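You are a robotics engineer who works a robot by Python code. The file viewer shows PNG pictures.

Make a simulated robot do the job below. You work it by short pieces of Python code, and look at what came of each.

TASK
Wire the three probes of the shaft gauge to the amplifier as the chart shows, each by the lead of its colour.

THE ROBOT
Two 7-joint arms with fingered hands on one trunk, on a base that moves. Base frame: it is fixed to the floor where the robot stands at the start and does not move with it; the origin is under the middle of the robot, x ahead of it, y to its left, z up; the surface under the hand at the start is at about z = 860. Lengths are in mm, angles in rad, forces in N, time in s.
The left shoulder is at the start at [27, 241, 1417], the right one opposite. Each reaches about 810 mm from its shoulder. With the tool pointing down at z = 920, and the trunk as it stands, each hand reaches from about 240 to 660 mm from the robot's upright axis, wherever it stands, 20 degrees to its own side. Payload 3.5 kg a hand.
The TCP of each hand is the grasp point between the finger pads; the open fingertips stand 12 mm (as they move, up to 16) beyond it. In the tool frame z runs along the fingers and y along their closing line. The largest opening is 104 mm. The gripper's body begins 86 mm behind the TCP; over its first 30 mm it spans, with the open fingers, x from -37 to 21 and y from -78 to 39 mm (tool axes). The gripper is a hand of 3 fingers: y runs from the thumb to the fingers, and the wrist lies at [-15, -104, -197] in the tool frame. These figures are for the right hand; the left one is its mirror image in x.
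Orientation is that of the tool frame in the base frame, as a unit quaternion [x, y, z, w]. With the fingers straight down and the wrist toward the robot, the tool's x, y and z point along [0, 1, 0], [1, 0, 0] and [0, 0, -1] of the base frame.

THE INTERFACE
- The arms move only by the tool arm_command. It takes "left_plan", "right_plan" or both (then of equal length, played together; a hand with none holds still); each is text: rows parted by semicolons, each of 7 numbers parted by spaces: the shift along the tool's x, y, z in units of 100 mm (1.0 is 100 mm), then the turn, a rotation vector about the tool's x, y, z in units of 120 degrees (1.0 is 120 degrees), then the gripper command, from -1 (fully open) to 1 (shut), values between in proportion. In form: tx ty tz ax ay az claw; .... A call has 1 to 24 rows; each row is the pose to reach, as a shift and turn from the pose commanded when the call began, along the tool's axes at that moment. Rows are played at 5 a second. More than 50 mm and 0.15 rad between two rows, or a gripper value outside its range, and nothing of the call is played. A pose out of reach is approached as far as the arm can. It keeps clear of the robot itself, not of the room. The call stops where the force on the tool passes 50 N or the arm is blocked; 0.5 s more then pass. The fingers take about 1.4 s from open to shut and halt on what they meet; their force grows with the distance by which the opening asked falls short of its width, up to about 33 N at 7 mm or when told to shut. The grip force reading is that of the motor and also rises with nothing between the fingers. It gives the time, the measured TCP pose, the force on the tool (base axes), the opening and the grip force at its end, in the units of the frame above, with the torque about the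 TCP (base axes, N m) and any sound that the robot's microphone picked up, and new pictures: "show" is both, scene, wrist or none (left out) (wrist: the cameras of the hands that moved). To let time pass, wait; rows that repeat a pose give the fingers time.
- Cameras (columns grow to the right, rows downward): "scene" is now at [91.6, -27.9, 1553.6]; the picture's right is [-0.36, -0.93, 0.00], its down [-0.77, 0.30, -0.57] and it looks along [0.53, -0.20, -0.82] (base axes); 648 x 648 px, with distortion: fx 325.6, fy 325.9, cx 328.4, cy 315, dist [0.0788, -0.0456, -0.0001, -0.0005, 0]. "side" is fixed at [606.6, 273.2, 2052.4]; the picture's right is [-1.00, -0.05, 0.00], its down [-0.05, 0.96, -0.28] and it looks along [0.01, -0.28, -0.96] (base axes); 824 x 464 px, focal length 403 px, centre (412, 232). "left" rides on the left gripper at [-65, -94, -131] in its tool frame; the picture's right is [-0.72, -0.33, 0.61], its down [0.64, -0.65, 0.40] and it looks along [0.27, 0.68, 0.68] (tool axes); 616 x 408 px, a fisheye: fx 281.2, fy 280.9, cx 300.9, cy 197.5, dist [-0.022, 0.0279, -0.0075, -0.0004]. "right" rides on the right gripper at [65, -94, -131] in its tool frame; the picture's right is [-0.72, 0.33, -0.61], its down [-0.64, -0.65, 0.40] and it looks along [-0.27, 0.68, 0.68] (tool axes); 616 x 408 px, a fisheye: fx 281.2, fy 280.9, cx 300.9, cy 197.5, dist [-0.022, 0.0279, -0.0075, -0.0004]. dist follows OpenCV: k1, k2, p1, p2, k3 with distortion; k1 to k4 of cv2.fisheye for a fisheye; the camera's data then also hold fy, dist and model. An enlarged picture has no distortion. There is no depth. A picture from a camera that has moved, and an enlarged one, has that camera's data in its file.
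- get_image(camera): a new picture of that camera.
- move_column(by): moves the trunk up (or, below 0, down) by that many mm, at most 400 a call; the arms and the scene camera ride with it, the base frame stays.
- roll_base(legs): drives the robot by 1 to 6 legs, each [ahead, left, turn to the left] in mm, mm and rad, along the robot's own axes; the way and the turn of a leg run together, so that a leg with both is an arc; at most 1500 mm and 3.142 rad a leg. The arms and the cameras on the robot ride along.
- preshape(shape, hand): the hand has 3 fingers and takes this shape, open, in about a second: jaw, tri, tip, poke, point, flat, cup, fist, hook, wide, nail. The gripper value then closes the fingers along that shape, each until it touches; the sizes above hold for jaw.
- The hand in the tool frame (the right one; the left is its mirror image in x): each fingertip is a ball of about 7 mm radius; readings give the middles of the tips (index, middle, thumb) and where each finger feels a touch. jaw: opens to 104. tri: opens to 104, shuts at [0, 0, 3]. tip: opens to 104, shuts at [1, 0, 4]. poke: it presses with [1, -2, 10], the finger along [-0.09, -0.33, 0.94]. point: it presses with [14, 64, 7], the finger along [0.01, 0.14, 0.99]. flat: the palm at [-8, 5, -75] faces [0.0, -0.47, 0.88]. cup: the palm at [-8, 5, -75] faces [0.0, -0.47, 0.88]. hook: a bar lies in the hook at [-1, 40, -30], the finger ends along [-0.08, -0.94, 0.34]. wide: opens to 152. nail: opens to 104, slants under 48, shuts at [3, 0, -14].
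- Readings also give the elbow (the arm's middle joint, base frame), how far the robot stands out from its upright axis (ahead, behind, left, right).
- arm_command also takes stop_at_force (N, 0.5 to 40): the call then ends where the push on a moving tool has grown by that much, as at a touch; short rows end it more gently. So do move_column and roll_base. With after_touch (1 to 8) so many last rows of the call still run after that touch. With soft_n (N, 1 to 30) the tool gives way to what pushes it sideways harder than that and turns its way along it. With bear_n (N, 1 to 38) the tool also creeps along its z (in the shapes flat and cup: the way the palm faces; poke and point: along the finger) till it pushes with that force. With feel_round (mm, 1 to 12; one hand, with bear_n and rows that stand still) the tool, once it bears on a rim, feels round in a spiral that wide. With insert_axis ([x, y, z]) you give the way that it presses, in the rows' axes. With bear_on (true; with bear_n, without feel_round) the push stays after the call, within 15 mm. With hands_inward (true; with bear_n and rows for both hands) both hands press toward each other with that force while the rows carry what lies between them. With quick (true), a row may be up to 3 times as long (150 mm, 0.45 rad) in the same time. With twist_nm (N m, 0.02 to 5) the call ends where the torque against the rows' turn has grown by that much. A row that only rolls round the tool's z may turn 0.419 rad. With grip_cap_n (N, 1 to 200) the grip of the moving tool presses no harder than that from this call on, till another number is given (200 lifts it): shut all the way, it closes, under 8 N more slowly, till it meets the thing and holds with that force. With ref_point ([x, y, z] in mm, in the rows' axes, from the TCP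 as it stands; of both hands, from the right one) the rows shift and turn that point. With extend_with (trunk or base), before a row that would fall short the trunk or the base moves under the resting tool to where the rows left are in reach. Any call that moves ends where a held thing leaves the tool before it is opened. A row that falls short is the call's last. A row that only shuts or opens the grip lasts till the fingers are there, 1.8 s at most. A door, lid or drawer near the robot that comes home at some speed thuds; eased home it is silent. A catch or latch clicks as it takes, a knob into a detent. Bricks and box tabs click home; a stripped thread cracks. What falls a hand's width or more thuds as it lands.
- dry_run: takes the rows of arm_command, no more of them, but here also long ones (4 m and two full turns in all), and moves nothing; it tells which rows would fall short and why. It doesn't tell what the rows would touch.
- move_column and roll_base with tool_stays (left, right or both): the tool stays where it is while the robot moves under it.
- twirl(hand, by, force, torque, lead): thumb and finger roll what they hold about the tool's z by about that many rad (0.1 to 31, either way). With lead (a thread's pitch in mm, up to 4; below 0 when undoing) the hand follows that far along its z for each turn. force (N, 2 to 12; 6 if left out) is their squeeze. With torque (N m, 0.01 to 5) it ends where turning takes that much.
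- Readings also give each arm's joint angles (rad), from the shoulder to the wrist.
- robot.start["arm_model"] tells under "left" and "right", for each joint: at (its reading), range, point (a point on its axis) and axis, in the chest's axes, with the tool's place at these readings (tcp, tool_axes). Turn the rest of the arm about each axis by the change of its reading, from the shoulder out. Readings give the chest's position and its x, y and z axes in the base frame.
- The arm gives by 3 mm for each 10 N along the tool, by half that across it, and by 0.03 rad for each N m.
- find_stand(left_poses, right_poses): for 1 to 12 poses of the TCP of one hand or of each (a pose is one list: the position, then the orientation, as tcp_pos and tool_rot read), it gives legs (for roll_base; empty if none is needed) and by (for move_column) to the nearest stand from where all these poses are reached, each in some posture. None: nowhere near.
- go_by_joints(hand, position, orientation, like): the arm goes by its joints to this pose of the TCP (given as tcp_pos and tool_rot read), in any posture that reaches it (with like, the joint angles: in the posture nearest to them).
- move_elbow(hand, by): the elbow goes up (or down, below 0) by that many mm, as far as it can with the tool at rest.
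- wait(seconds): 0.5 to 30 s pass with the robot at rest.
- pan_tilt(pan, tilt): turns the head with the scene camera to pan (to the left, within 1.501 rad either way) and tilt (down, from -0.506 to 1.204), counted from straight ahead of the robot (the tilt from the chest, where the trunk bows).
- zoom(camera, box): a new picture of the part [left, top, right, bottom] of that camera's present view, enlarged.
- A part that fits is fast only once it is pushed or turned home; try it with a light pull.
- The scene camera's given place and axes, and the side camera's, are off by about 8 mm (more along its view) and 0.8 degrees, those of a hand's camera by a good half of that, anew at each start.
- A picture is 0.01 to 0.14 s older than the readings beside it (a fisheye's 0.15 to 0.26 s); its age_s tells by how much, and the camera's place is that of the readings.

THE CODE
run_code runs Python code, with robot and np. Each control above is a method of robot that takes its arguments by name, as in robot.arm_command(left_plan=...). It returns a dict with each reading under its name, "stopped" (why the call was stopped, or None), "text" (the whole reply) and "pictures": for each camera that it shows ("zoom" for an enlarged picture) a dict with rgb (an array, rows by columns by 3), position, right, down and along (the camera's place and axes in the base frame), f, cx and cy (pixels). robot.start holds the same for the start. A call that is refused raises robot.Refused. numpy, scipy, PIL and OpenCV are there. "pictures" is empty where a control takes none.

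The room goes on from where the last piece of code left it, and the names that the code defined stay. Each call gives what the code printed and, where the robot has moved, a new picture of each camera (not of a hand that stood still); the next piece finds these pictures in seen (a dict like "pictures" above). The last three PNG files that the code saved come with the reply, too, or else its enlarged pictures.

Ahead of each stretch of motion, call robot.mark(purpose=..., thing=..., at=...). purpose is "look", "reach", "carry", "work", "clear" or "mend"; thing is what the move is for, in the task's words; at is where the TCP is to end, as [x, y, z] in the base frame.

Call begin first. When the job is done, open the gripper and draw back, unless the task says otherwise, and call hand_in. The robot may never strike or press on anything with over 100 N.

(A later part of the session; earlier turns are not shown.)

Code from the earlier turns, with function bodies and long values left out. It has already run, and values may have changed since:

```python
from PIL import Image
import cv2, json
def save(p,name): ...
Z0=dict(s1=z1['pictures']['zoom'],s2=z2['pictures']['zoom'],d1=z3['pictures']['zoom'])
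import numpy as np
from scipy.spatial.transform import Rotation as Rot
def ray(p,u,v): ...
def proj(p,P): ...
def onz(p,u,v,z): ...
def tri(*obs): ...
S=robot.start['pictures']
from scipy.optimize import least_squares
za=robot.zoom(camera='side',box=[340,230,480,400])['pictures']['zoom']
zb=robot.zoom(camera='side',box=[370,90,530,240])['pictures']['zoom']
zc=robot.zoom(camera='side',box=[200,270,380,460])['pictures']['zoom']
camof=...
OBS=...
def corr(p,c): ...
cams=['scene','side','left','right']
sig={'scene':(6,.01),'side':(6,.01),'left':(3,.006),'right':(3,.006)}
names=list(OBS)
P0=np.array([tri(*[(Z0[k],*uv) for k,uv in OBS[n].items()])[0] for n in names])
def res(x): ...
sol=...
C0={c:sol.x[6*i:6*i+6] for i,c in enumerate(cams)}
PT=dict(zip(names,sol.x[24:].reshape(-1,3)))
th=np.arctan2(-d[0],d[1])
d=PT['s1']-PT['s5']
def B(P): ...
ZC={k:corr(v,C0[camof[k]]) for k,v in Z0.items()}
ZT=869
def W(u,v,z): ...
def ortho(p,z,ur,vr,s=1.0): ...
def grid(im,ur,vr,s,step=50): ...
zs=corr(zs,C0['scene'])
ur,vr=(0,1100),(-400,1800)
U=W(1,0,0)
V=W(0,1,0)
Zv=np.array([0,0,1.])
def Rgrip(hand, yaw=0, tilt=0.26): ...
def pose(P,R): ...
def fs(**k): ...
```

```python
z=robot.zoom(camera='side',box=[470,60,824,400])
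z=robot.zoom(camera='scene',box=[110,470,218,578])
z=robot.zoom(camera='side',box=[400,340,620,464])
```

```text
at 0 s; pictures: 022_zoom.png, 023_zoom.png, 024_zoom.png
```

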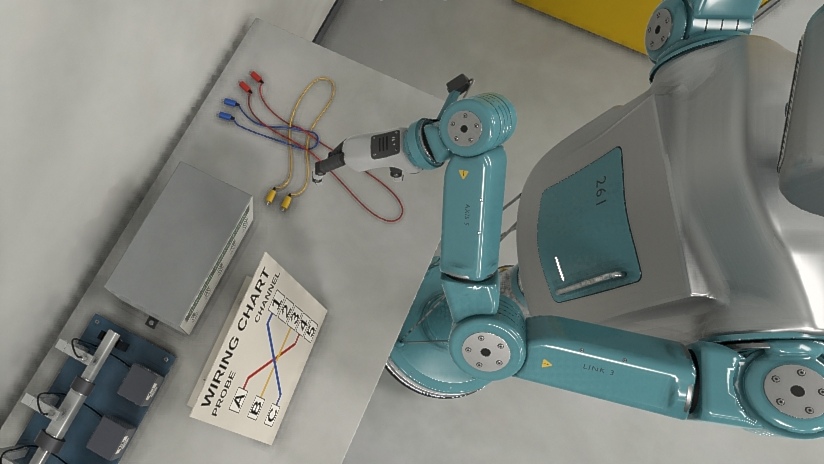

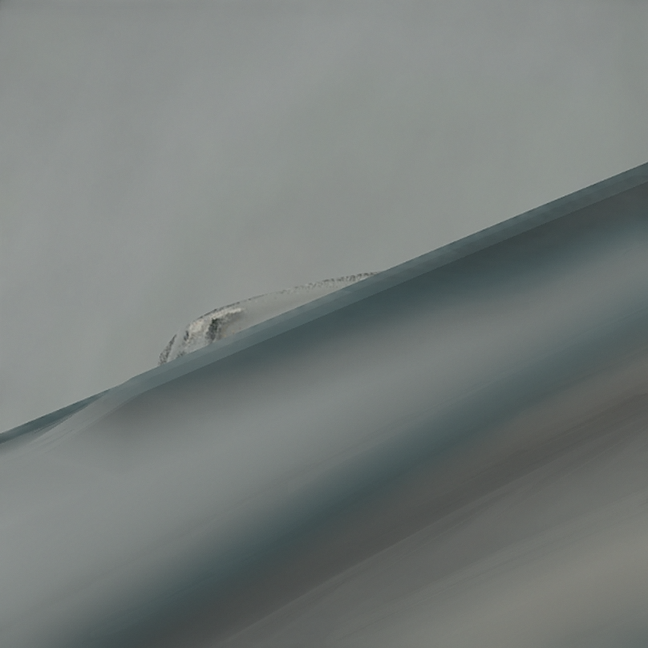

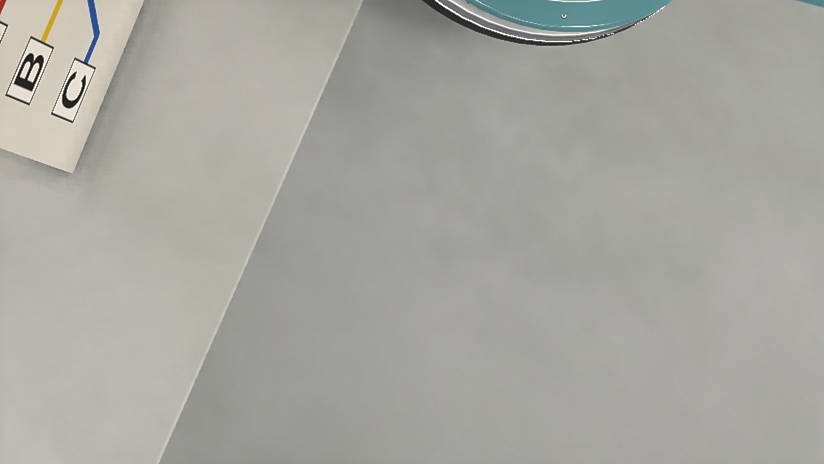

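```python
AM=robot.start['arm_model']; ST=dict(robot.start)
def upd(r):
    for k,v in r.items():
        if k not in('pictures',): ST[k]=v
    return r
def chest(): return np.array(ST['chest position']),np.array(ST['chest axes']).T
def fk(hand,q,ch=None):
    m=AM[hand]; R=np.eye(3); t=np.zeros(3); pts=[]
    for i in range(7):
        p=np.array(m['point'][i]); a=np.array(m['axis'][i]); a=a/np.linalg.norm(a)
        pts.append(R@p+t)
        Ri=Rot.from_rotvec(a*(q[i]-m['at'][i])).as_matrix()
        t=R@(p-Ri@p)+t; R=R@Ri
    P=R@np.array(m['tcp'])+t; T=R@np.array(m['tool_axes']).T
    c,Rc=ch if ch is not None else chest()
    return Rc@P+c,Rc@T,np.array(pts)@Rc.T+c
def ik(hand,P,R,q0,ch=None,w=0.3):
    rg=np.array(AM[hand]['range'])
    def f(q):
        p,T,_=fk(hand,q,ch)
        return np.r_[p-P,200*Rot.from_matrix(T@R.T).as_rotvec(),w*(q-q0)]
    s=least_squares(f,np.clip(q0,rg[:,0]+1e-3,rg[:,1]-1e-3),bounds=(rg[:,0],rg[:,1]))
    return s.x,np.linalg.norm(s.fun[:6])
def iks(hand,P,R,ch=None,n=30,seed=0):
    rg=np.array(AM[hand]['range']); g=np.random.default_rng(seed); out=[]
    for i in range(n):
        q,e=ik(hand,P,R,g.uniform(rg[:,0],rg[:,1]),ch,0.01)
        if e<1: out.append((float(np.min(np.minimum(q-rg[:,0],rg[:,1]-q))),q,fk(hand,q,ch)[2]))
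    return sorted(out,key=lambda o:-o[0])
def chat(u,v,hd=0,dz=0,dx=0,pitch=.02):
    Rc=(Rot.from_rotvec([0,0,th+hd])*Rot.from_rotvec([0,pitch,0])).as_matrix()
    return W(u,v,1417+dz)+Rot.from_rotvec([0,0,th+hd]).apply([6.8+dx,0,0]),Rc
def cur(hand): return np.array(ST[hand+'_tcp_pos']),Rot.from_quat(ST[hand+'_tool_rot']).as_matrix()
for h in('left','right'): print(fk(h,ST[h+'_joint angles'])[0],cur(h)[0],fk(h,ST[h+'_joint angles'])[2][3],ST[h+'_elbow'])
# chart frame
cTR,cTL,cFR,cFL=[PT[k] for k in('cTR','cTL','cFR','cFL')]
ev=(cTL-cTR+cFL-cFR); ev[2]=0; ev/=np.linalg.norm(ev); eu=np.cross(ev,Zv)
dn=(cFR+cFL-cTR-cTL)/2; print('board len',np.linalg.norm(dn),'lean',np.degrees(np.arctan2(-dn@eu,-dn[2])),'yaw',np.degrees(np.arctan2(eu@V,eu@U)))
dn=dn-(dn@ev)*ev; dn/=np.linalg.norm(dn)
yy=np.cross(dn,ev); Rch=np.c_[ev,yy,dn]; top=(cTR+cTL)/2
print(B(top),B(yy)*100,np.linalg.det(Rch))
Pg=top+dn*22
np.set_printoptions(precision=2)
for P in (Pg,Pg-135*U+480*V):
    print('--',B(P))
    for mg,q,pts in iks('left',P,Rch,chat(0,320))[:8]: print(round(mg,2),q,B(pts[3]).round(),B(pts[5]).round())
```

```text
[ 468.2  -61.8 1280.2] [ 469.2  -61.2 1280.7] [ 306.9  177.5 1320.2] [306.0, 175.4, 1321.1]
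[ 358.7 -438.6 1234.3] [ 359.2 -439.4 1235. ] [  65.1 -444.4 1637.4] [65.0, -445.7, 1641.4]
board len 295.78423832880367 lean 30.10274647163407 yaw 3.4113729964917843
[ 528.2  423.  1130.8] [ 86.4   5.1 -50.2] 1.0
-- [ 517.16  422.38 1111.81]
0.69 [ 1.56  0.29 -1.81  1.14 -1.59  1.26 -2.21] [ 323.  621. 1399.] [ 525.  438. 1335.]
0.69 [ 1.56  0.29 -1.81  1.14 -1.59  1.26 -2.21] [ 323.  621. 1399.] [ 525.  438. 1335.]
0.51 [ 1.32  0.3  -1.36  1.14 -1.95  1.5  -2.26] [ 314.  622. 1342.] [ 525.  438. 1335.]
0.43 [ 1.23  0.27 -1.19  1.14  1.05 -1.58  0.84] [ 309.  616. 1321.] [ 525.  438. 1335.]
0.4 [ 1.73  0.22 -2.16  1.14 -1.28  1.06 -2.24] [ 326.  602. 1443.] [ 525.  438. 1335.]
0.34 [ 1.14  0.23 -1.02  1.14  0.9  -1.67  0.78] [ 303.  605. 1301.] [ 525.  438. 1335.]
0.3 [ 1.09  0.2  -0.91  1.14  0.8  -1.71  0.74] [ 299.  597. 1289.] [ 525.  438. 1335.]
0.25 [ 1.05  0.16 -0.81  1.14 -2.44  1.75 -2.45] [ 295.  588. 1279.] [ 525.  438. 1335.]
-- [ 382.16  902.38 1111.81]
0.61 [ 1.65  0.26  1.95  1.17 -1.66 -1.2  -1.36] [ 312.  664. 1422.] [ 390.  918. 1335.]
0.57 [ 0.76  1.24 -0.68  1.17  1.33 -1.44 -0.13] [ 121.  840. 1347.] [ 390.  918. 1335.]
0.49 [1.73 0.3  2.07 1.17 1.34 1.11 1.8 ] [ 307.  673. 1442.] [ 390.  918. 1335.]
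0.45 [1.31 0.21 1.49 1.17 2.   1.56 1.84] [ 305.  651. 1338.] [ 390.  918. 1335.]
0.35 [ 0.55  1.03 -0.12  1.17  0.97 -1.66 -0.23] [ 132.  817. 1294.] [ 390.  918. 1335.]
0.21 [ 0.56  0.86  0.14  1.17  0.7  -1.79 -0.35] [ 150.  792. 1265.] [ 390.  918. 1335.]
0.2 [-0.95  2.23 -0.07  1.17 -0.46  0.76  2.67] [ 194.  800. 1497.] [ 390.  918. 1335.]
0.17 [ 0.55  0.91  0.07  1.17 -2.36  1.75  2.84] [ 144.  800. 1273.] [ 390.  918. 1335.]
at 0 s; pictures: none, as the robot has not moved
```

```python
def basepose():
    x,y,h=ST['robot x, y, heading']; b=B([x,y,0]); return b[0],b[1],h-th
def leg_to(u,v,hd=0):
    x,y,h=ST['robot x, y, heading']; t=th+hd-h
    d=W(u,v,0)[:2]-[x,y]; a=-(h+t/2)
    d=np.array([[np.cos(a),-np.sin(a)],[np.sin(a),np.cos(a)]])@d/np.sinc(t/2/np.pi)
    return [float(d[0]),float(d[1]),float(t)]
def brief(r,hands=('left','right')):
    upd(r); print('t',r.get('time_s'),'stopped',r.get('stopped'))
    for h in hands:
        if h+'_tcp_pos' in r:
            print(h,'uvz',B(r[h+'_tcp_pos']),'F',B(r[h+'_contact_force']),'T',B(r[h+'_wrist_torque']),'open',r[h+'_opening'],'gf',r[h+'_grasp_force'],'q',r[h+'_joint angles'],'elb',B(r[h+'_elbow']).round())
    return r
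# strut edge
for uv in((352,460),(285,325)):
    o,d=ray(ZC['r1'],*uv); o=B(o); d=B(d); print('strut',o+d*(325-o[1])/d[1])
robot.mark(purpose='reach',thing='wiring chart',at=list(map(float,Pg)))
r=brief(robot.roll_base(legs=[leg_to(0,320)])); print(r['text']); print(basepose())
```

```text
strut [561.38 325.   879.39]
strut [ 516.68  325.   1038.75]
t 2.5 stopped None
left uvz [ 468.7   258.31 1281.1 ] F [ 0.58 -0.06 -0.4 ] T [ 0.01 -0.   -0.01] open 103.6 gf 0.1 q [1.201, -0.134, -0.929, 1.592, 0.382, -2.0, 1.052] elb [ 303.  494. 1321.]
right uvz [ 358.14 -119.57 1234.8 ] F [-0.04  0.09  0.7 ] T [-0.01  0.    0.03] open 103.9 gf 0.0 q [-0.044, 2.452, -0.574, 2.21, 1.337, -0.052, 0.941] elb [  61. -125. 1639.]
time_s: 2.5
left_tcp_pos: [534.0, 35.3, 1281.1]
left_tool_rot: [0.844, 0.537, 0.0, 0.0]
left_contact_force: [0.5, -0.3, -0.4]
left_wrist_torque: [0.01, -0.01, -0.01]
left_opening: 103.6
left_grasp_force: 0.1
left_shape: jaw
left_fingertips: [[-6.2, 57.8, 2.6], [10.5, 59.3, 4.2], [-0.5, -59.7, 1.7]]
left_joint angles: [1.201, -0.134, -0.929, 1.592, 0.382, -2.0, 1.052]
left_elbow: [484.1, 318.9, 1321.4]
right_tcp_pos: [273.7, -260.1, 1234.8]
right_tool_rot: [0.844, 0.536, 0.0, 0.001]
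right_contact_force: [0.0, 0.1, 0.7]
right_wrist_torque: [-0.01, 0.01, 0.03]
right_opening: 103.9
right_grasp_force: 0.0
right_shape: jaw
right_fingertips: [[6.4, 58.8, 3.5], [-11.1, 59.4, 4.3], [0.8, -58.7, 2.3]]
right_joint angles: [-0.044, 2.452, -0.574, 2.21, 1.337, -0.052, 0.941]
right_elbow: [1.7, -139.2, 1639.4]
trunk travel left (down, up): [-511.0, 243.0]
robot x, y, heading: [137.1, 291.9, -0.437]
stands out: [545.0, 240.0, 301.0, 521.0]
chest position: [141.2, 286.6, 1417.0]
chest axes: [[0.9049, -0.4252, -0.0198], [0.4253, 0.9051, -0.0009], [0.0183, -0.0076, 0.9998]]
head pan, tilt: [-0.368, 0.967]
(np.float64(0.45001080786452974), np.float64(322.4931278186759), np.float64(0.0007044872159481241))
at 2 s; pictures: scene, right, left, side
```

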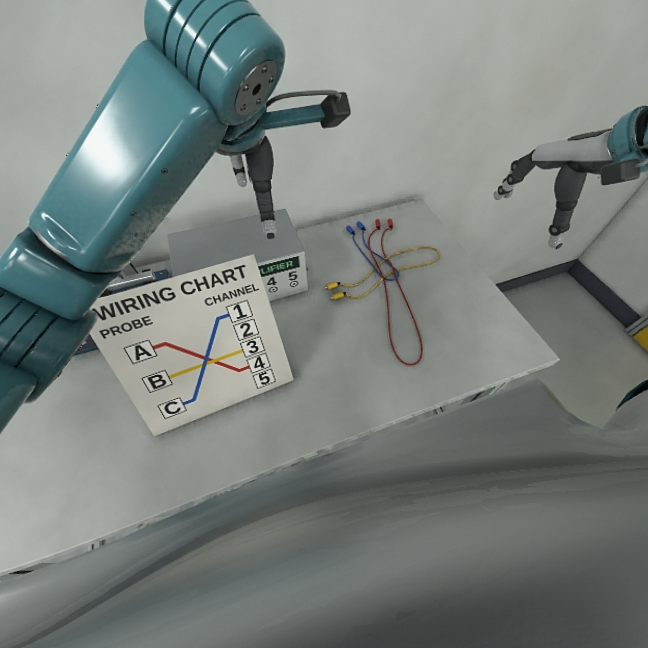

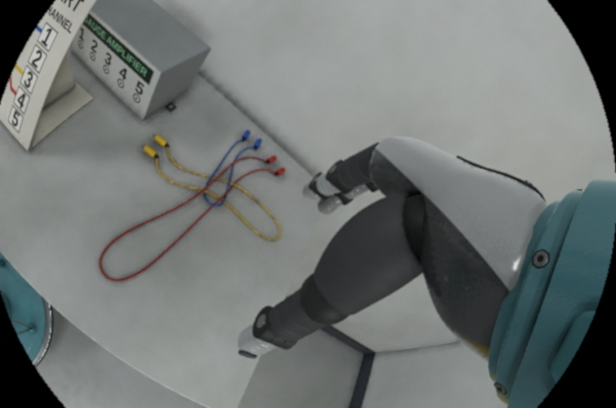

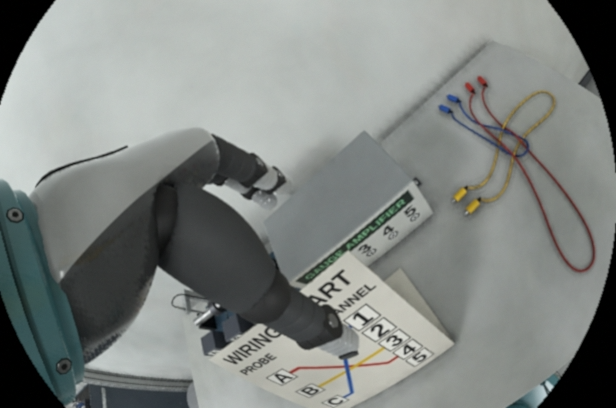

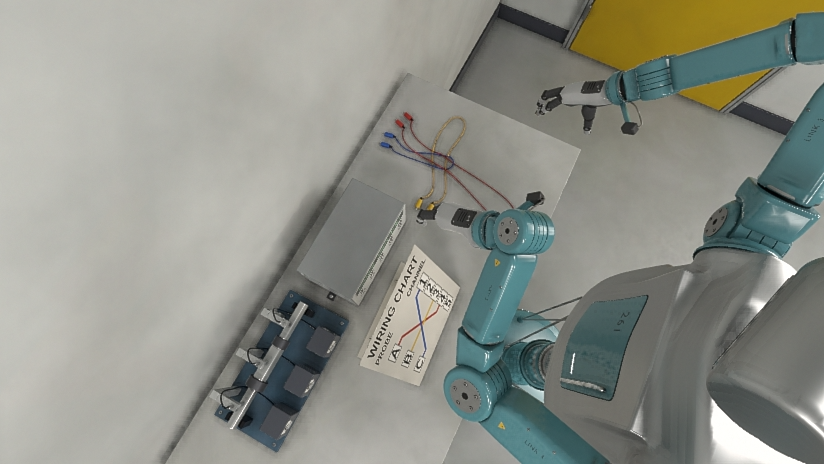

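```python
PICS={k:(camof[k],v) for k,v in Z0.items()}
def Z(name,cam,box,fn=None):
    p=robot.zoom(camera=cam,box=[int(b) for b in box])['pictures']['zoom']; PICS[name]=(cam,p)
    if fn: save(p,fn)
    return p
for k in seen: PICS['p1'+k]=(k,seen[k])
Z('s3','scene',[215,205,405,395],'a.png');Z('r2','right',[20,0,290,200],'b.png');Z('l2','left',[320,60,560,300],'c.png')
```

```text
at 2 s; pictures: a.png, b.png, c.png
```

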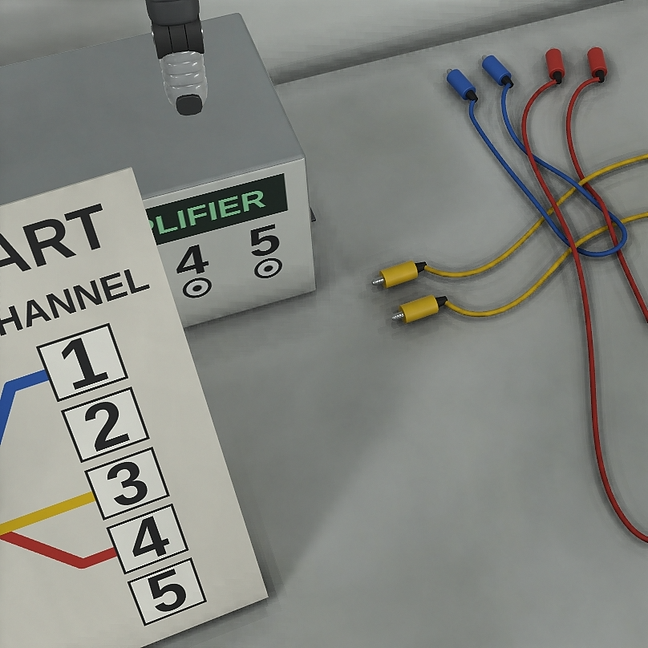

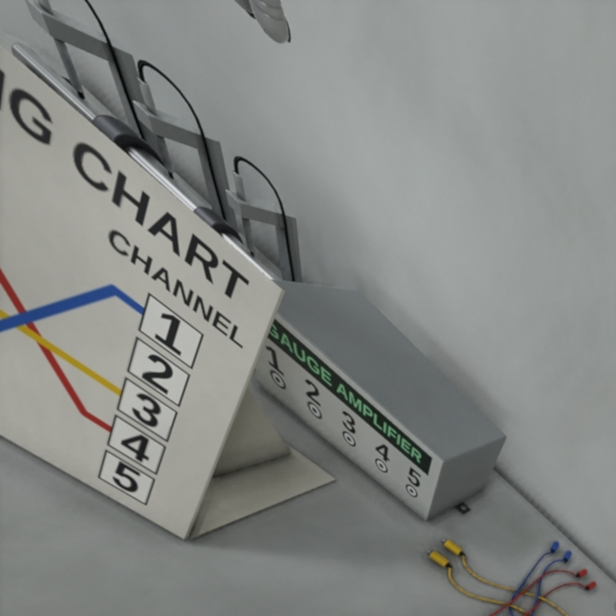

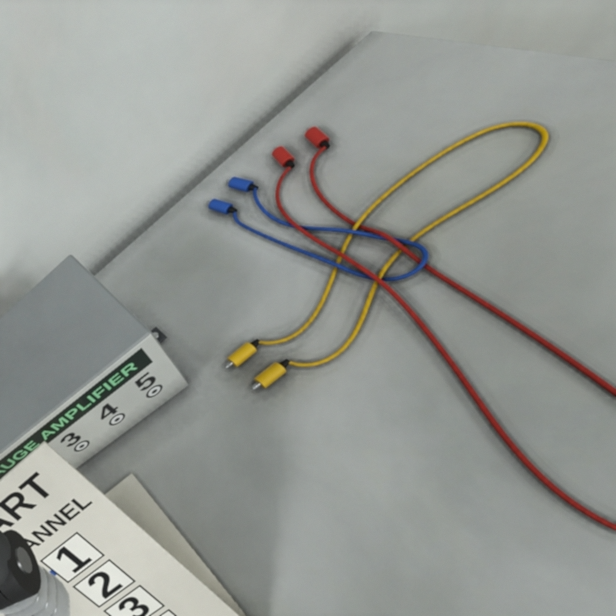

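```python
def add(pic,**k):
    for n,uv in k.items(): OBS.setdefault(n,{})[pic]=uv
add('s3',TFR=(304,157),BFR=(316,289),TBR=(240,14),cTR=(132,167),cFR=(268,597),s4=(197.5,288),s5=(268,267),Y1=(400,273),Y2=(420,309),B1=(460,82),B2=(495,68),R1=(555,63),R2=(597,62))
add('r2',TFR=(443,461),BFR=(427,521),TBR=(506,437),cTR=(283,290),cFR=(189,538),cbBR=(335,480),s1=(279,380),s2=(314.5,410),s3=(349,438),s4=(381,465.5),s5=(412,491),Y1=(453,547),Y2=(439,559),bolt=(462,507),B1=(554,546),B2=(568,555),R1=(583,573),R2=(591,586))
add('l2',TFR=(151,333),BFR=(187,384),TBR=(71,255),cTR=(43,442),cbBR=(132,474),s3=(82,445),s4=(118,419),s5=(154,392),Y1=(242,354),Y2=(271,374),B1=(221,206),B2=(241,185),R1=(283,156),R2=(317,136))
add('p1scene',cTL=(87,301),cFL=(153,437))
del OBS['cTL']['p1scene']
CM={c:np.zeros(6) for c in cams}
def cor(p,c):
    q=dict(p); A=np.array([p['right'],p['down'],p['along']]).T
    A2=A@Rot.from_rotvec(c[3:]).as_matrix()
    q['position']=np.array(p['position'])+A@c[:3]; q['right'],q['down'],q['along']=A2.T
    return q
def PC(name): cam,p=PICS[name]; return cor(p,CM[cam])
def campt(p,u,v):
    q=dict(p); q.update(position=np.zeros(3),right=[1,0,0],down=[0,1,0],along=[0,0,1]); return ray(q,u,v)[1]
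def bundle(extra=None,verbose=True):
    global CM,PT
    names=[n for n in OBS if len(OBS[n])>=2]
    P0=np.array([tri(*[(PC(k),*uv) for k,uv in OBS[n].items()])[0] for n in names])
    ob=[(i,cams.index(PICS[k][0]),np.array(PICS[k][1]['position']),np.array([PICS[k][1][a] for a in('right','down','along')]).T,campt(PICS[k][1],*uv),k) for i,n in enumerate(names) for k,uv in OBS[n].items()]
    I=np.array([o[0] for o in ob]);Cc=np.array([o[1] for o in ob]);O=np.array([o[2] for o in ob]);A=np.array([o[3] for o in ob]);D=np.array([o[4] for o in ob])
    sg=np.array([[s[0]]*3+[s[1]]*3 for s in (sig[c] for c in cams)])
    def res(x):
        C=x[:24].reshape(4,6);P=x[24:].reshape(-1,3)
        o=O+np.einsum('nij,nj->ni',A,C[Cc,:3]); d=np.einsum('nij,nj->ni',A,Rot.from_rotvec(C[Cc,3:]).apply(D))
        e=P[I]-o; dist=np.linalg.norm(e,axis=1,keepdims=True)
        r=np.cross(e,d)/(0.5+0.0015*dist)
        return np.r_[r.ravel(),(C/sg).ravel(),extra(dict(zip(names,P))) if extra else []]
    s=least_squares(res,np.r_[np.array([CM[c] for c in cams]).ravel(),P0.ravel()],x_scale=np.r_[np.tile([1,1,1,.002,.002,.002],4),np.ones(P0.size)],loss='soft_l1')
    CM={c:s.x[6*i:6*i+6] for i,c in enumerate(cams)}; PT=dict(zip(names,s.x[24:].reshape(-1,3)))
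    e=np.linalg.norm(s.fun[:3*len(ob)].reshape(-1,3),axis=1)
    if verbose:
        for c in cams: print(c,CM[c][:3],np.degrees(CM[c][3:]))
        print('rms',np.sqrt(np.mean(e**2)),[(names[o[0]],o[5],round(x,1)) for o,x in zip(ob,e) if x>1.8])
        for n in names: print(n,B(PT[n]))
bundle()
# chest features by the side camera at the two stands
p0=PC('sd');p1=PC('p1side')
c0,R0=np.array(robot.start['chest position']),np.array(robot.start['chest axes']).T; c1,R1_=chest()
def inchest(p,c,R):
    q=dict(p); q['position']=R.T@(p['position']-c)
    for k in('right','down','along'): q[k]=R.T@p[k]
    return q
a,b=inchest(p0,c0,R0),inchest(p1,c1,R1_)
for n,u0,u1 in[('panel BL',(629,281),(560,388)),('panel BR',(617,200),(596,301)),('panel TR',(674,167),(648,295)),('panel TL',(690,264),(612,401)),('low L',(603,283),(545,382))]:
    print(n,tri((a,*u0),(b,*u1)))
z=robot.zoom(camera='side',box=[480,220,824,464])
```

```text
scene [ -6.85   1.75 -11.13] [ 0.03 -0.37 -0.81]
side [-1.    0.71 -2.27] [0.64 0.38 0.52]
left [ 2.27 -2.76  5.33] [0.18 0.12 0.22]
right [ 3.81 -0.06  1.07] [0.39 0.11 0.09]
rms 0.8894140029978266 [('TFR', 'r1', np.float64(3.3)), ('s3', 'r1', np.float64(2.0)), ('s3', 'r2', np.float64(1.9)), ('bolt', 'r2', np.float64(1.8)), ('B1', 'R', np.float64(2.7)), ('B2', 'r2', np.float64(2.4)), ('R1', 'r2', np.float64(1.8))]
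TFR [ 632.15  157.18 1011.21]
BFR [633.38 157.2  866.19]
TFL [ 632.69  449.69 1013.88]
TBR [ 798.93  156.75 1010.94]
cTR [ 541.59  277.98 1127.41]
cTL [ 524.41  575.31 1129.77]
cbBR [582.45 279.05 866.94]
cFR [393.85 268.39 867.89]
cFL [375.58 566.43 870.97]
s1 [635.06 421.46 903.55]
s2 [633.77 364.03 904.16]
s3 [631.58 304.03 908.01]
s4 [630.63 247.85 909.57]
s5 [630.99 192.68 909.63]
Y1 [620.31  89.97 872.67]
Y2 [581.18  87.68 873.69]
bolt [716.61 143.46 868.05]
B1 [811.05 -41.49 874.17]
B2 [817.33 -79.65 873.8 ]
R1 [ 808.29 -135.93  872.46]
R2 [ 794.39 -172.05  873.85]
panel BL (array([ 136.97,  102.55, -226.  ]), [1.9, 1.9])
panel BR (array([ 109.48, -115.45, -293.12]), [0.3, 0.3])
panel TR (array([103.6 , -96.98, -73.14]), [0.1, 0.1])
panel TL (array([102.89,  97.03, -73.3 ]), [1.3, 1.3])
low L (array([ 136.97,   90.69, -344.78]), [7.1, 7.1])
at 2 s; pictures: 030_zoom.png
```

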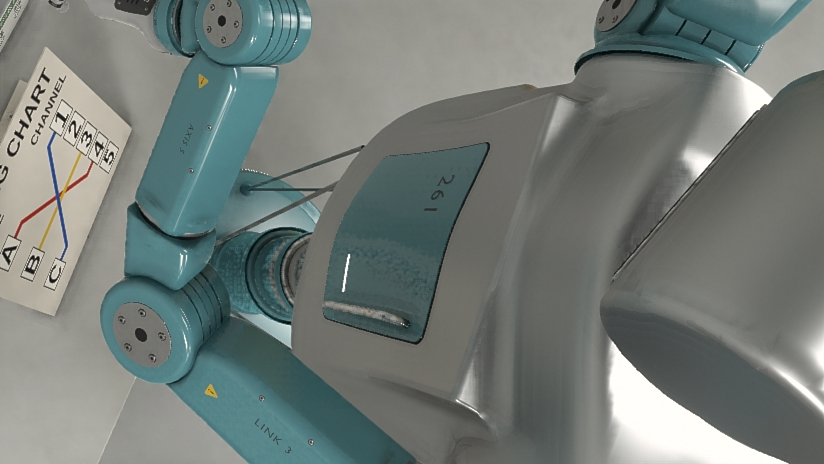

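```python
from scipy.spatial.transform import Slerp
def smooth(wps,step=40,rstep=.12,rnd=35,n=None,ease=True):
    # wps: list of (P,R,g); polyline with rounded corners, eased; returns samples after the start
    P=np.array([w[0] for w in wps],float); Rs=Rot.from_matrix([w[1] for w in wps]); G=np.array([w[2] for w in wps],float)
    seg=np.maximum(np.linalg.norm(np.diff(P,axis=0),axis=1),(Rs[:-1].inv()*Rs[1:]).magnitude()*step/rstep); seg=np.maximum(seg,1e-3)
    s=np.r_[0,np.cumsum(seg)]; L=s[-1]; sl=Slerp(s,Rs)
    def at(x):
        w=min(rnd,x,L-x); xs=np.clip(x+np.linspace(-w,w,21),0,L)
        return np.array([np.interp(xs,s,P[:,i]).mean() for i in range(3)]),sl(xs).mean().as_matrix(),float(np.interp(x,s,G))
    if n is None: n=max(2,int(np.ceil(L/step+(2 if ease else 0))))
    w=np.ones(n)
    if ease and n>=4: w[0]=.4;w[1]=.8;w[-1]=.3;w[-2]=.7
    return [at(min(x,L)) for x in np.cumsum(w)/w.sum()*L]
CMD={}; GR={'left':-1.,'right':-1.}
def base_of(hand):
    P,R=cur(hand)
    return P,R
def rows(hand,sam,ref=None):
    P0,R0=ref if ref is not None else base_of(hand); out=[]
    for P,R,g in sam:
        t=R0.T@(P-P0)/100; a=Rot.from_matrix(R0.T@R).as_rotvec()/np.radians(120)
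        out.append(' '.join('%.5f'%x for x in [*t,*a,np.clip(g,-1,1)]))
    return '; '.join(out)
def gv(mm): return 1-mm/52.
def here(hand): P,R=cur(hand); return (P,R,GR[hand])
def play(hand,sam,dry=False,**k):
    if dry:
        r=robot.dry_run(**{hand+'_plan':rows(hand,sam[:24])}); print(r['text']); return r
    assert len(sam)<=24,len(sam)
    r=robot.arm_command(**{hand+'_plan':rows(hand,sam)},**k); GR[hand]=sam[-1][2]
    brief(r,[hand]); P,R=cur(hand)
    print(' err',B(P-sam[-1][0]),'rot',round(float(Rot.from_matrix(R@sam[-1][1].T).magnitude()),3))
    for ln in r['text'].split('\n'):
        if not any(ln.startswith(x) for x in('time_s','left_','right_','trunk','robot x','stands','chest','head')): print('  >',ln)
    return r
def mark(p,t,P): robot.mark(purpose=p,thing=t,at=[float(round(x,1)) for x in P])
cTR,cTL,cFR,cFL=[PT[k].copy() for k in('cTR','cTL','cFR','cFL')]
CH0=dict(cTR=cTR,cTL=cTL,cFR=cFR,cFL=cFL,cbBR=PT['cbBR'].copy())
top=(cTR+cTL)/2; Pg=top+dn*24+yy*1.0
sam=smooth([here('left'),(Pg-dn*85,Rch,gv(60)),(Pg,Rch,gv(60))],step=35)
print(len(sam)); r=play('left',sam,dry=True)
mark('reach','wiring chart',Pg)
r=play('left',sam)
```

```text
11
every row is in reach
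left fingertips at the last pose, as now bent (base frame): [[694.0, 140.0, 1075.0], [701.0, 156.0, 1074.0], [603.0, 183.0, 1135.0]]
t 5.2 stopped None
left uvz [ 519.42  423.6  1104.4 ] F [ 0.76 -0.2   0.4 ] T [ 0.01 -0.03  0.03] open 63.2 gf 14.6 q [1.192, 0.258, -1.138, 1.121, 0.998, -1.588, 0.805] elb [ 307.  611. 1314.]
 err [-2.43 -2.39 -2.93] rot 0.005
  > left joints allow a turn about the tool's z of: [1.047, -0.873]
at 5 s; pictures: scene, left, side
```

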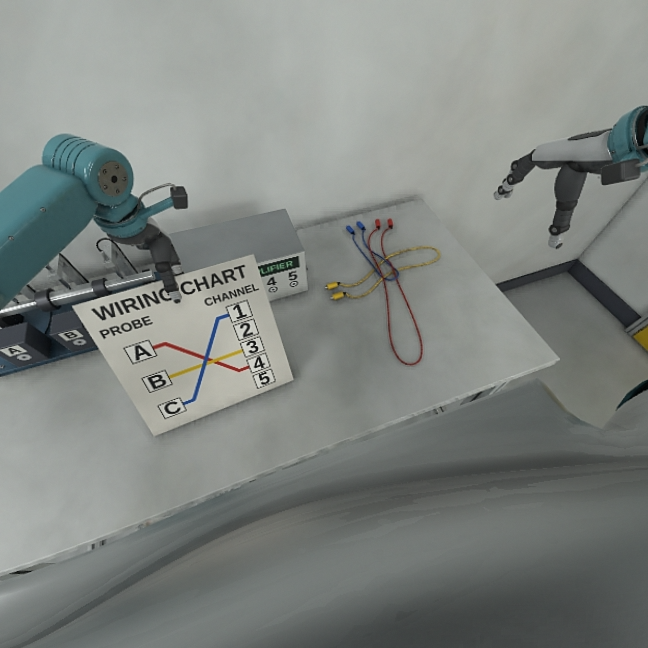

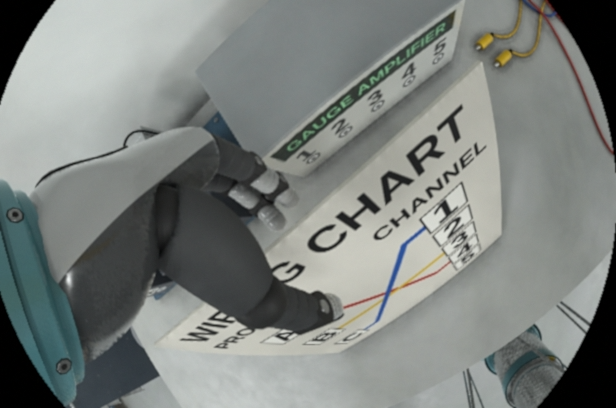

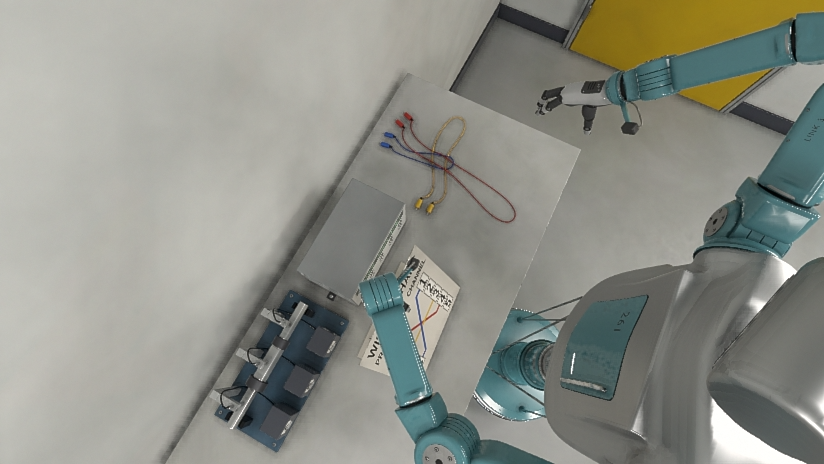

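```python
def hold(hand,g,n=1,**k):
    r=robot.arm_command(**{hand+'_plan':'; '.join(['0 0 0 0 0 0 %.4f'%g]*n)},**k); GR[hand]=g
    brief(r,[hand]); print(' tips',r[hand+'_fingertips'],[ (a,b) for a,b in r.items() if 'touch' in a or 'sound' in a]); return r
PICS['p2left']=('left',seen['left']); Z('l3','left',[250,0,530,200])
CHgrip=cur('left')
mark('reach','wiring chart',CHgrip[0])
r=hold('left',1.0)
P,R=cur('left')
mark('carry','wiring chart',P+Zv*14-U*6)
r=play('left',smooth([(P,R,1),(P+Zv*14-U*6,R,1)],n=3),stop_at_force=14)
print(r['text'])
```

```text
t 8.3 stopped None
left uvz [ 520.27  423.66 1105.9 ] F [-1.17 -0.1   0.6 ] T [ 0.01 -0.04 -0.01] open 0.3 gf 33.2 q [1.192, 0.258, -1.138, 1.115, 0.997, -1.587, 0.803] elb [ 307.  611. 1314.]
 tips [[-7.0, 5.2, 3.8], [8.7, 4.7, 3.9], [-0.5, -7.5, 2.8]] [('left_touch', [[-6.8, 1.7, 4.4], [10.9, 0.8, 3.7], [0.4, -1.7, 3.2]])]
t 9.3 stopped None
left uvz [ 514.79  424.3  1121.2 ] F [ 0.12 -0.5  -1.7 ] T [ 0.03 -0.05 -0.01] open 0.3 gf 32.9 q [1.206, 0.274, -1.126, 1.169, 1.007, -1.634, 0.827] elb [ 305.  615. 1318.]
 err [0.51 0.63 1.3 ] rot 0.005
  > left joints allow a turn about the tool's z of: [1.222, -0.873]
time_s: 9.3
left_tcp_pos: [646.1, 166.1, 1121.2]
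left_tool_rot: [0.799, 0.542, -0.146, -0.215]
left_contact_force: [-0.1, -0.5, -1.7]
left_wrist_torque: [0.01, -0.06, -0.01]
left_opening: 0.3
left_grasp_force: 32.9
left_shape: jaw
left_fingertips: [[-6.2, 5.7, 3.8], [11.8, 4.8, 3.5], [-0.5, -7.5, 2.8]]
left_touch: [[-6.2, 0.6, 4.1], [11.6, 1.5, 4.1], [0.2, -1.2, 2.0]]
left_joint angles: [1.206, 0.274, -1.126, 1.169, 1.007, -1.634, 0.827]
left_elbow: [537.0, 428.1, 1317.6]
right_tcp_pos: [272.8, -260.9, 1233.6]
right_tool_rot: [0.844, 0.536, 0.0, 0.0]
right_contact_force: [0.3, 0.0, -0.4]
right_wrist_torque: [-0.01, 0.01, 0.01]
right_opening: 103.9
right_grasp_force: 0.0
right_shape: jaw
right_fingertips: [[6.4, 58.8, 3.5], [-11.1, 59.4, 4.3], [0.8, -58.7, 2.3]]
right_joint angles: [-0.044, 2.454, -0.574, 2.21, 1.344, -0.052, 0.934]
right_elbow: [4.1, -140.5, 1637.9]
left joints allow a turn about the tool's z of: [1.222, -0.873]
trunk travel left (down, up): [-511.0, 243.0]
robot x, y, heading: [137.3, 292.2, -0.437]
stands out: [596.0, 240.0, 374.0, 523.0]
chest position: [140.1, 286.3, 1416.3]
chest axes: [[0.9048, -0.4254, -0.0199], [0.4255, 0.9049, 0.0], [0.018, -0.0084, 0.9998]]
head pan, tilt: [-0.368, 0.967]
at 9 s; pictures: scene, left, side, 034_zoom.png
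```

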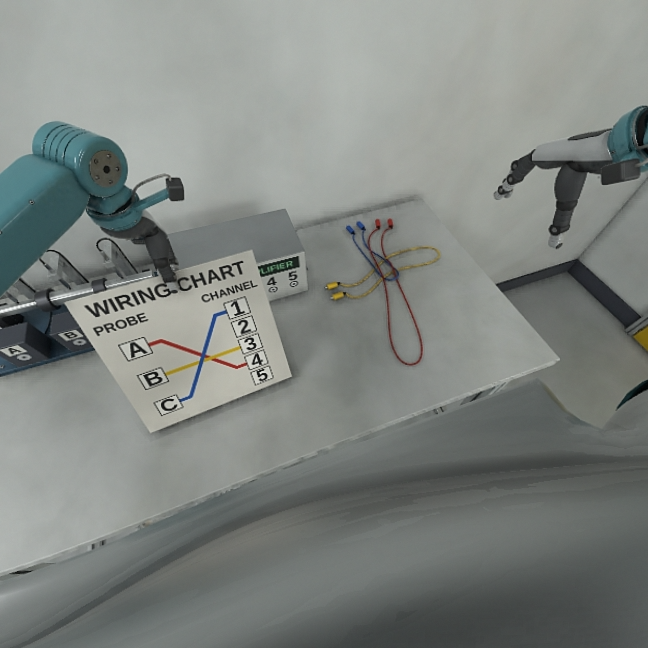

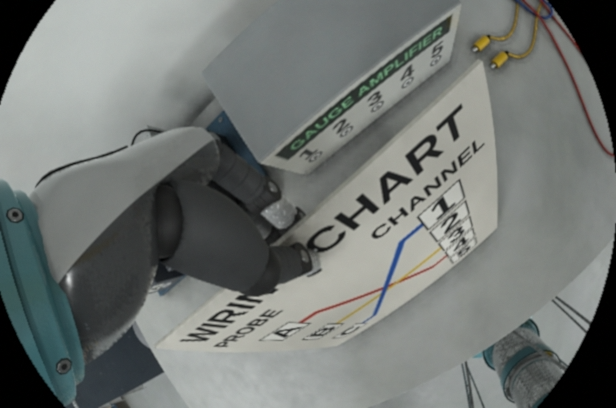

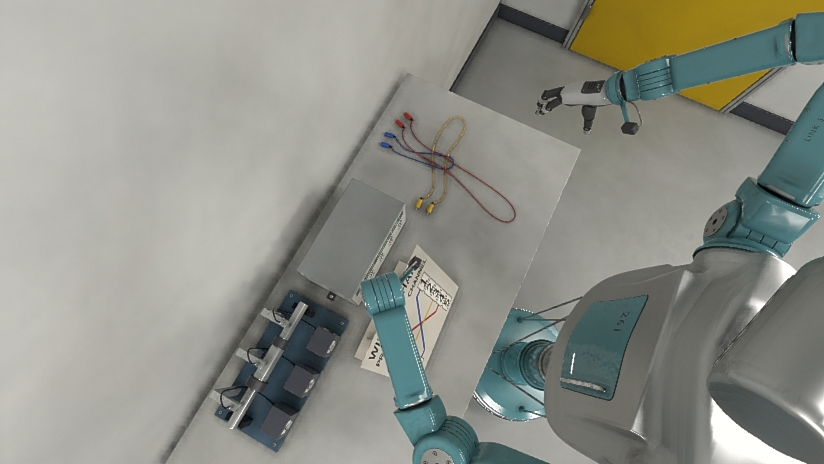

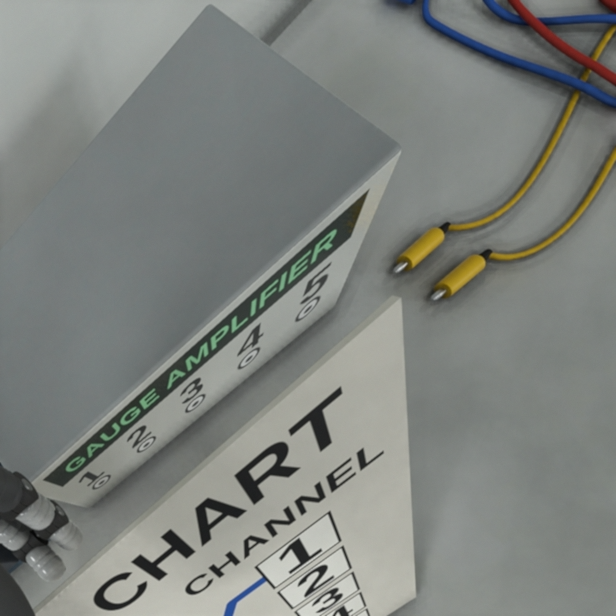

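```python
PICS['p3left']=('left',seen['left'])
P,R=cur('left'); Pch=CHgrip[0]-120*U+462*V+Zv*0.5; Rc=CHgrip[1]
sam=smooth([(P,R,1),(P-50*U+40*V+Zv*12,Rc,1),(Pch+Zv*24-V*20,Rc,1),(Pch+Zv*5,Rc,1)],step=32,rnd=25)
print(len(sam)); r=play('left',sam,dry=True)
if 'every row is in reach' in r['text']:
    mark('carry','wiring chart',Pch)
    r=play('left',sam)
```

```text
18
every row is in reach
left fingertips at the last pose, as now bent (base frame): [[737.0, 626.0, 1104.0], [744.0, 643.0, 1104.0], [730.0, 636.0, 1111.0]]
t 13.4 stopped None
left uvz [ 399.87  886.68 1109.5 ] F [-0.46 -0.44 -1.5 ] T [ 0.01 -0.09  0.01] open 0.3 gf 32.4 q [0.918, 1.22, -0.888, 1.148, 1.372, -1.4, -0.086] elb [ 136.  836. 1357.]
 err [ 0.45  1.08 -0.4 ] rot 0.002
  > left joints allow a turn about the tool's z of: [0.524, -2.094]
at 13 s; pictures: scene, left, side
```

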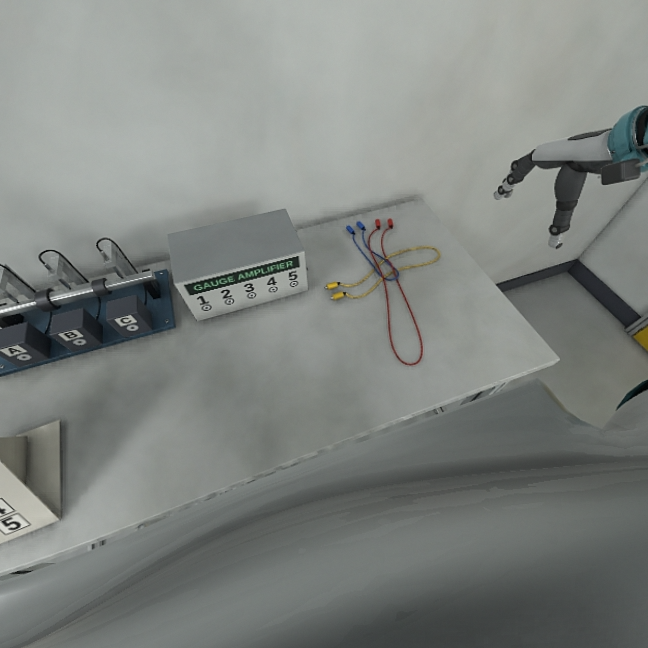

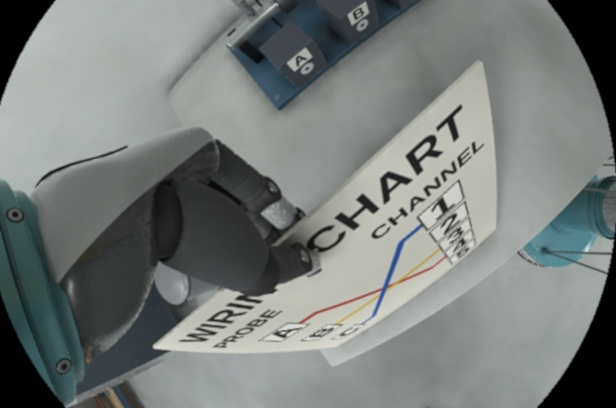

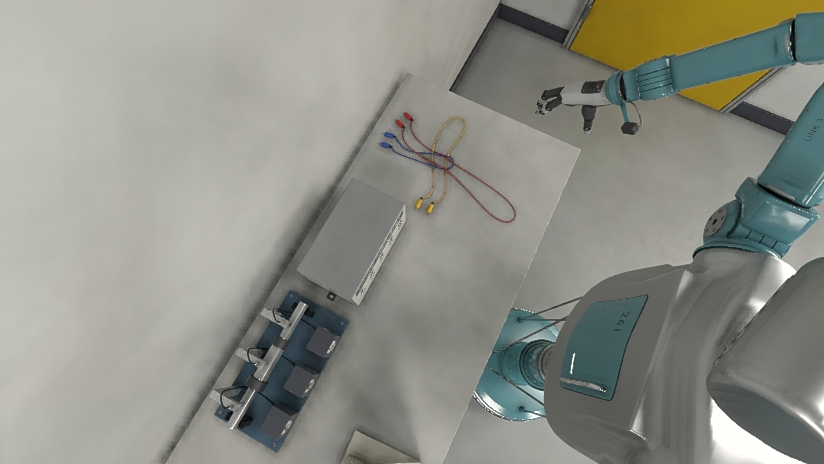

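```python
P,R=cur('left')
mark('carry','wiring chart',P-Zv*5)
r=play('left',smooth([(P,R,1),(P-Zv*5,R,1)],n=2),stop_at_force=3)
Z('s4','scene',[180,240,310,370],'a.png');Z('s5','scene',[0,270,170,440],'b.png');Z('l4','left',[240,0,400,120],'c.png')
```

```text
t 14.3 stopped None
left uvz [ 399.22  884.28 1105.  ] F [ 0.25  0.89 -0.7 ] T [-0.01 -0.04 -0.01] open 0.3 gf 32.8 q [0.911, 1.215, -0.89, 1.143, 1.368, -1.391, -0.086] elb [ 141.  834. 1352.]
 err [-0.64 -2.4   0.5 ] rot 0.005
  > left joints allow a turn about the tool's z of: [0.524, -1.92]
at 14 s; pictures: scene, left, side, a.png, b.png, c.png
```

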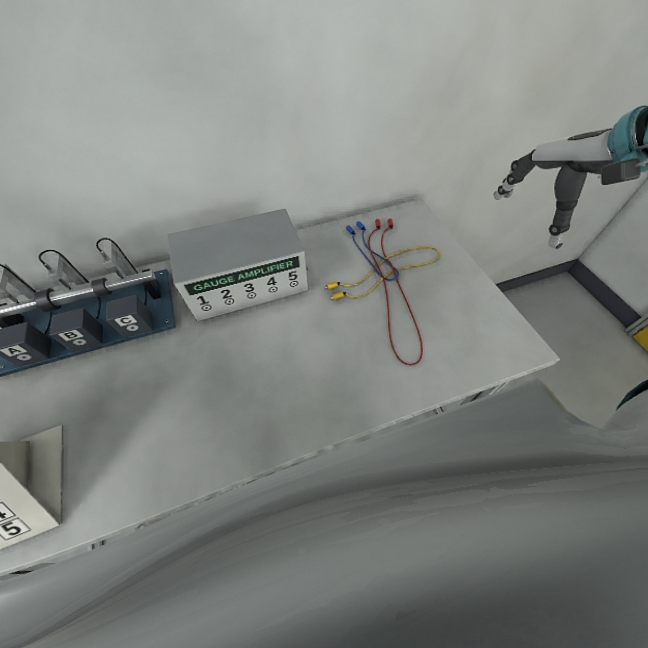

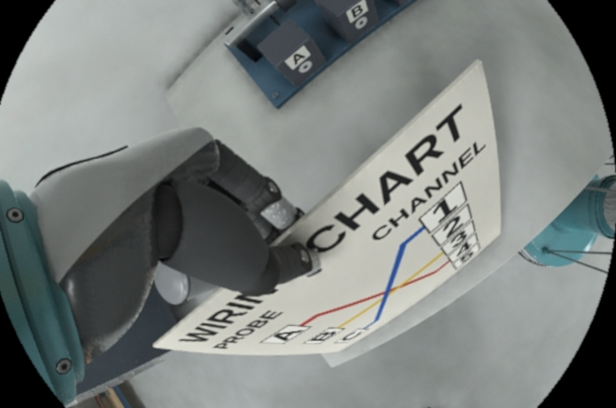

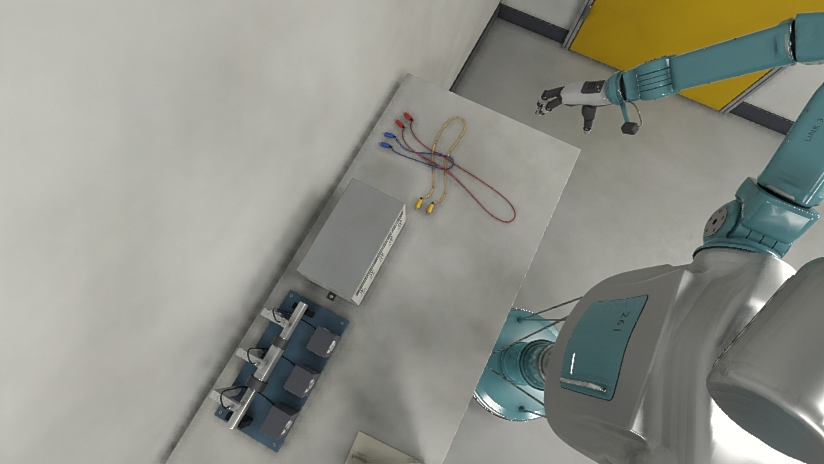

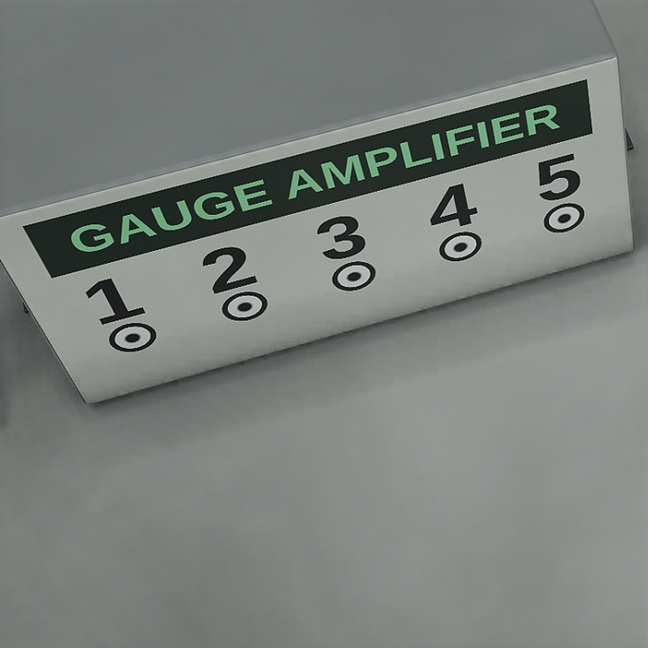

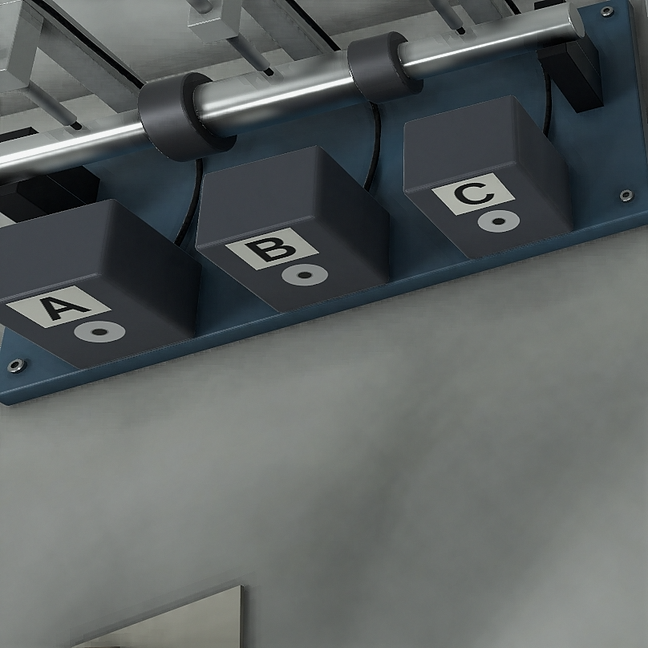

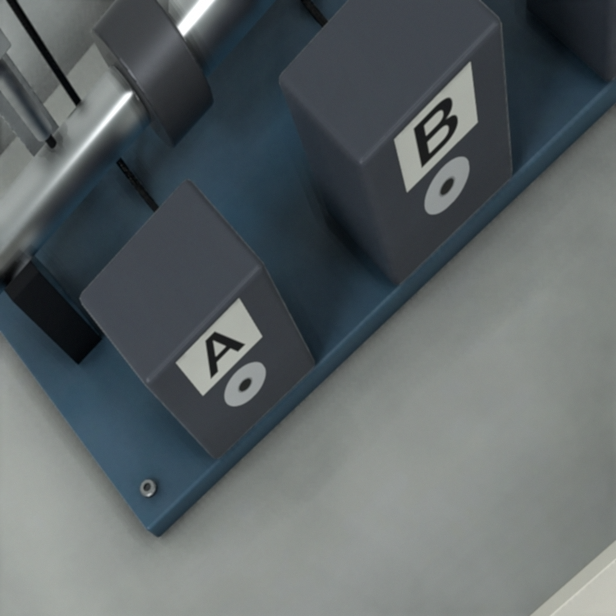

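```python
def refine(pic,uv,r=5,dark=True):
    im=np.asarray(PICS[pic][1]['rgb']).astype(float).mean(2); u,v=uv
    for _ in range(4):
        u0,v0=int(round(u)),int(round(v)); w=im[v0-r:v0+r+1,u0-r:u0+r+1]
        Y,X=np.mgrid[v0-r:v0+r+1,u0-r:u0+r+1]; m=(X-u)**2+(Y-v)**2<=r*r
        k=np.clip((w[m].max()+w[m].min())/2-w,0,None)*m
        u,v=(k*X).sum()/k.sum(),(k*Y).sum()/k.sum()
    return (round(float(u),1),round(float(v),1))
add('s4',s1=(133,338),s2=(245,307),s3=(354,276.5),s4=(460,247),s5=(563.5,218),TFR=(617,57),BFR=(633,249),BFL=(88,404))
add('s5',sA=(99.5,331.5),sB=(305,275),sC=(499,221),gbR=(626,196),gbL=(16,366))
add('l4',sA=(245,384),sB=(447,185),gbL=(148,488))
add('zc',gbL=(373.5,427),gbR=(539,130))
add('l3',s1=(99,483),s2=(146,445),s3=(195,403),s4=(248,358),s5=(307,309),TFR=(401,150),TBR=(211,6),Y1=(421,249),Y2=(462,275),BFL=(87,506))
add('d2',sC=(513,116),sB=(433,256),sA=(354,404))
bundle()
```

```text
scene [ -3.94   1.99 -14.51] [ 0.01 -0.55 -0.91]
side [-0.65  2.44 -0.23] [0.73 0.4  0.45]
left [ 1.75 -2.67  4.56] [0.1  0.15 0.14]
right [4.65 0.53 0.74] [0.46 0.06 0.01]
rms 0.8675390958643909 [('TFR', 'r1', np.float64(3.3)), ('cTR', 'r1', np.float64(1.9)), ('cFR', 'r2', np.float64(1.8)), ('s3', 'r1', np.float64(2.1)), ('s3', 'r2', np.float64(1.9)), ('bolt', 'r2', np.float64(1.9)), ('B1', 'R', np.float64(2.8)), ('B2', 'r2', np.float64(2.4)), ('sA', 'd2', np.float64(2.1))]
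TFR [ 631.69  157.34 1011.06]
BFR [632.79 157.26 865.9 ]
TFL [ 631.32  449.37 1014.3 ]
TBR [ 797.89  157.01 1011.33]
cTR [ 540.84  278.16 1127.78]
cTL [ 523.01  574.57 1130.26]
cbBR [581.54 279.11 866.94]
cFR [392.73 268.3  867.32]
cFL [373.7  567.38 870.21]
s1 [631.51 417.65 907.2 ]
s2 [630.16 360.39 908.37]
s3 [630.71 304.21 908.08]
s4 [630.74 248.6  908.51]
s5 [630.81 193.08 908.93]
Y1 [620.05  89.96 872.31]
Y2 [580.91  87.51 873.55]
bolt [716.19 143.66 867.93]
B1 [810.93 -41.31 874.33]
B2 [817.29 -79.51 873.94]
R1 [ 808.34 -135.88  872.63]
R2 [ 794.48 -172.05  874.06]
BFL [635.78 452.71 859.48]
sA [630.31 804.17 906.03]
sB [630.46 693.77 906.72]
sC [629.52 583.05 907.93]
gbR [646.02 517.37 878.9 ]
gbL [647.37 870.25 874.86]
at 14 s; pictures: none, as the robot has not moved
```

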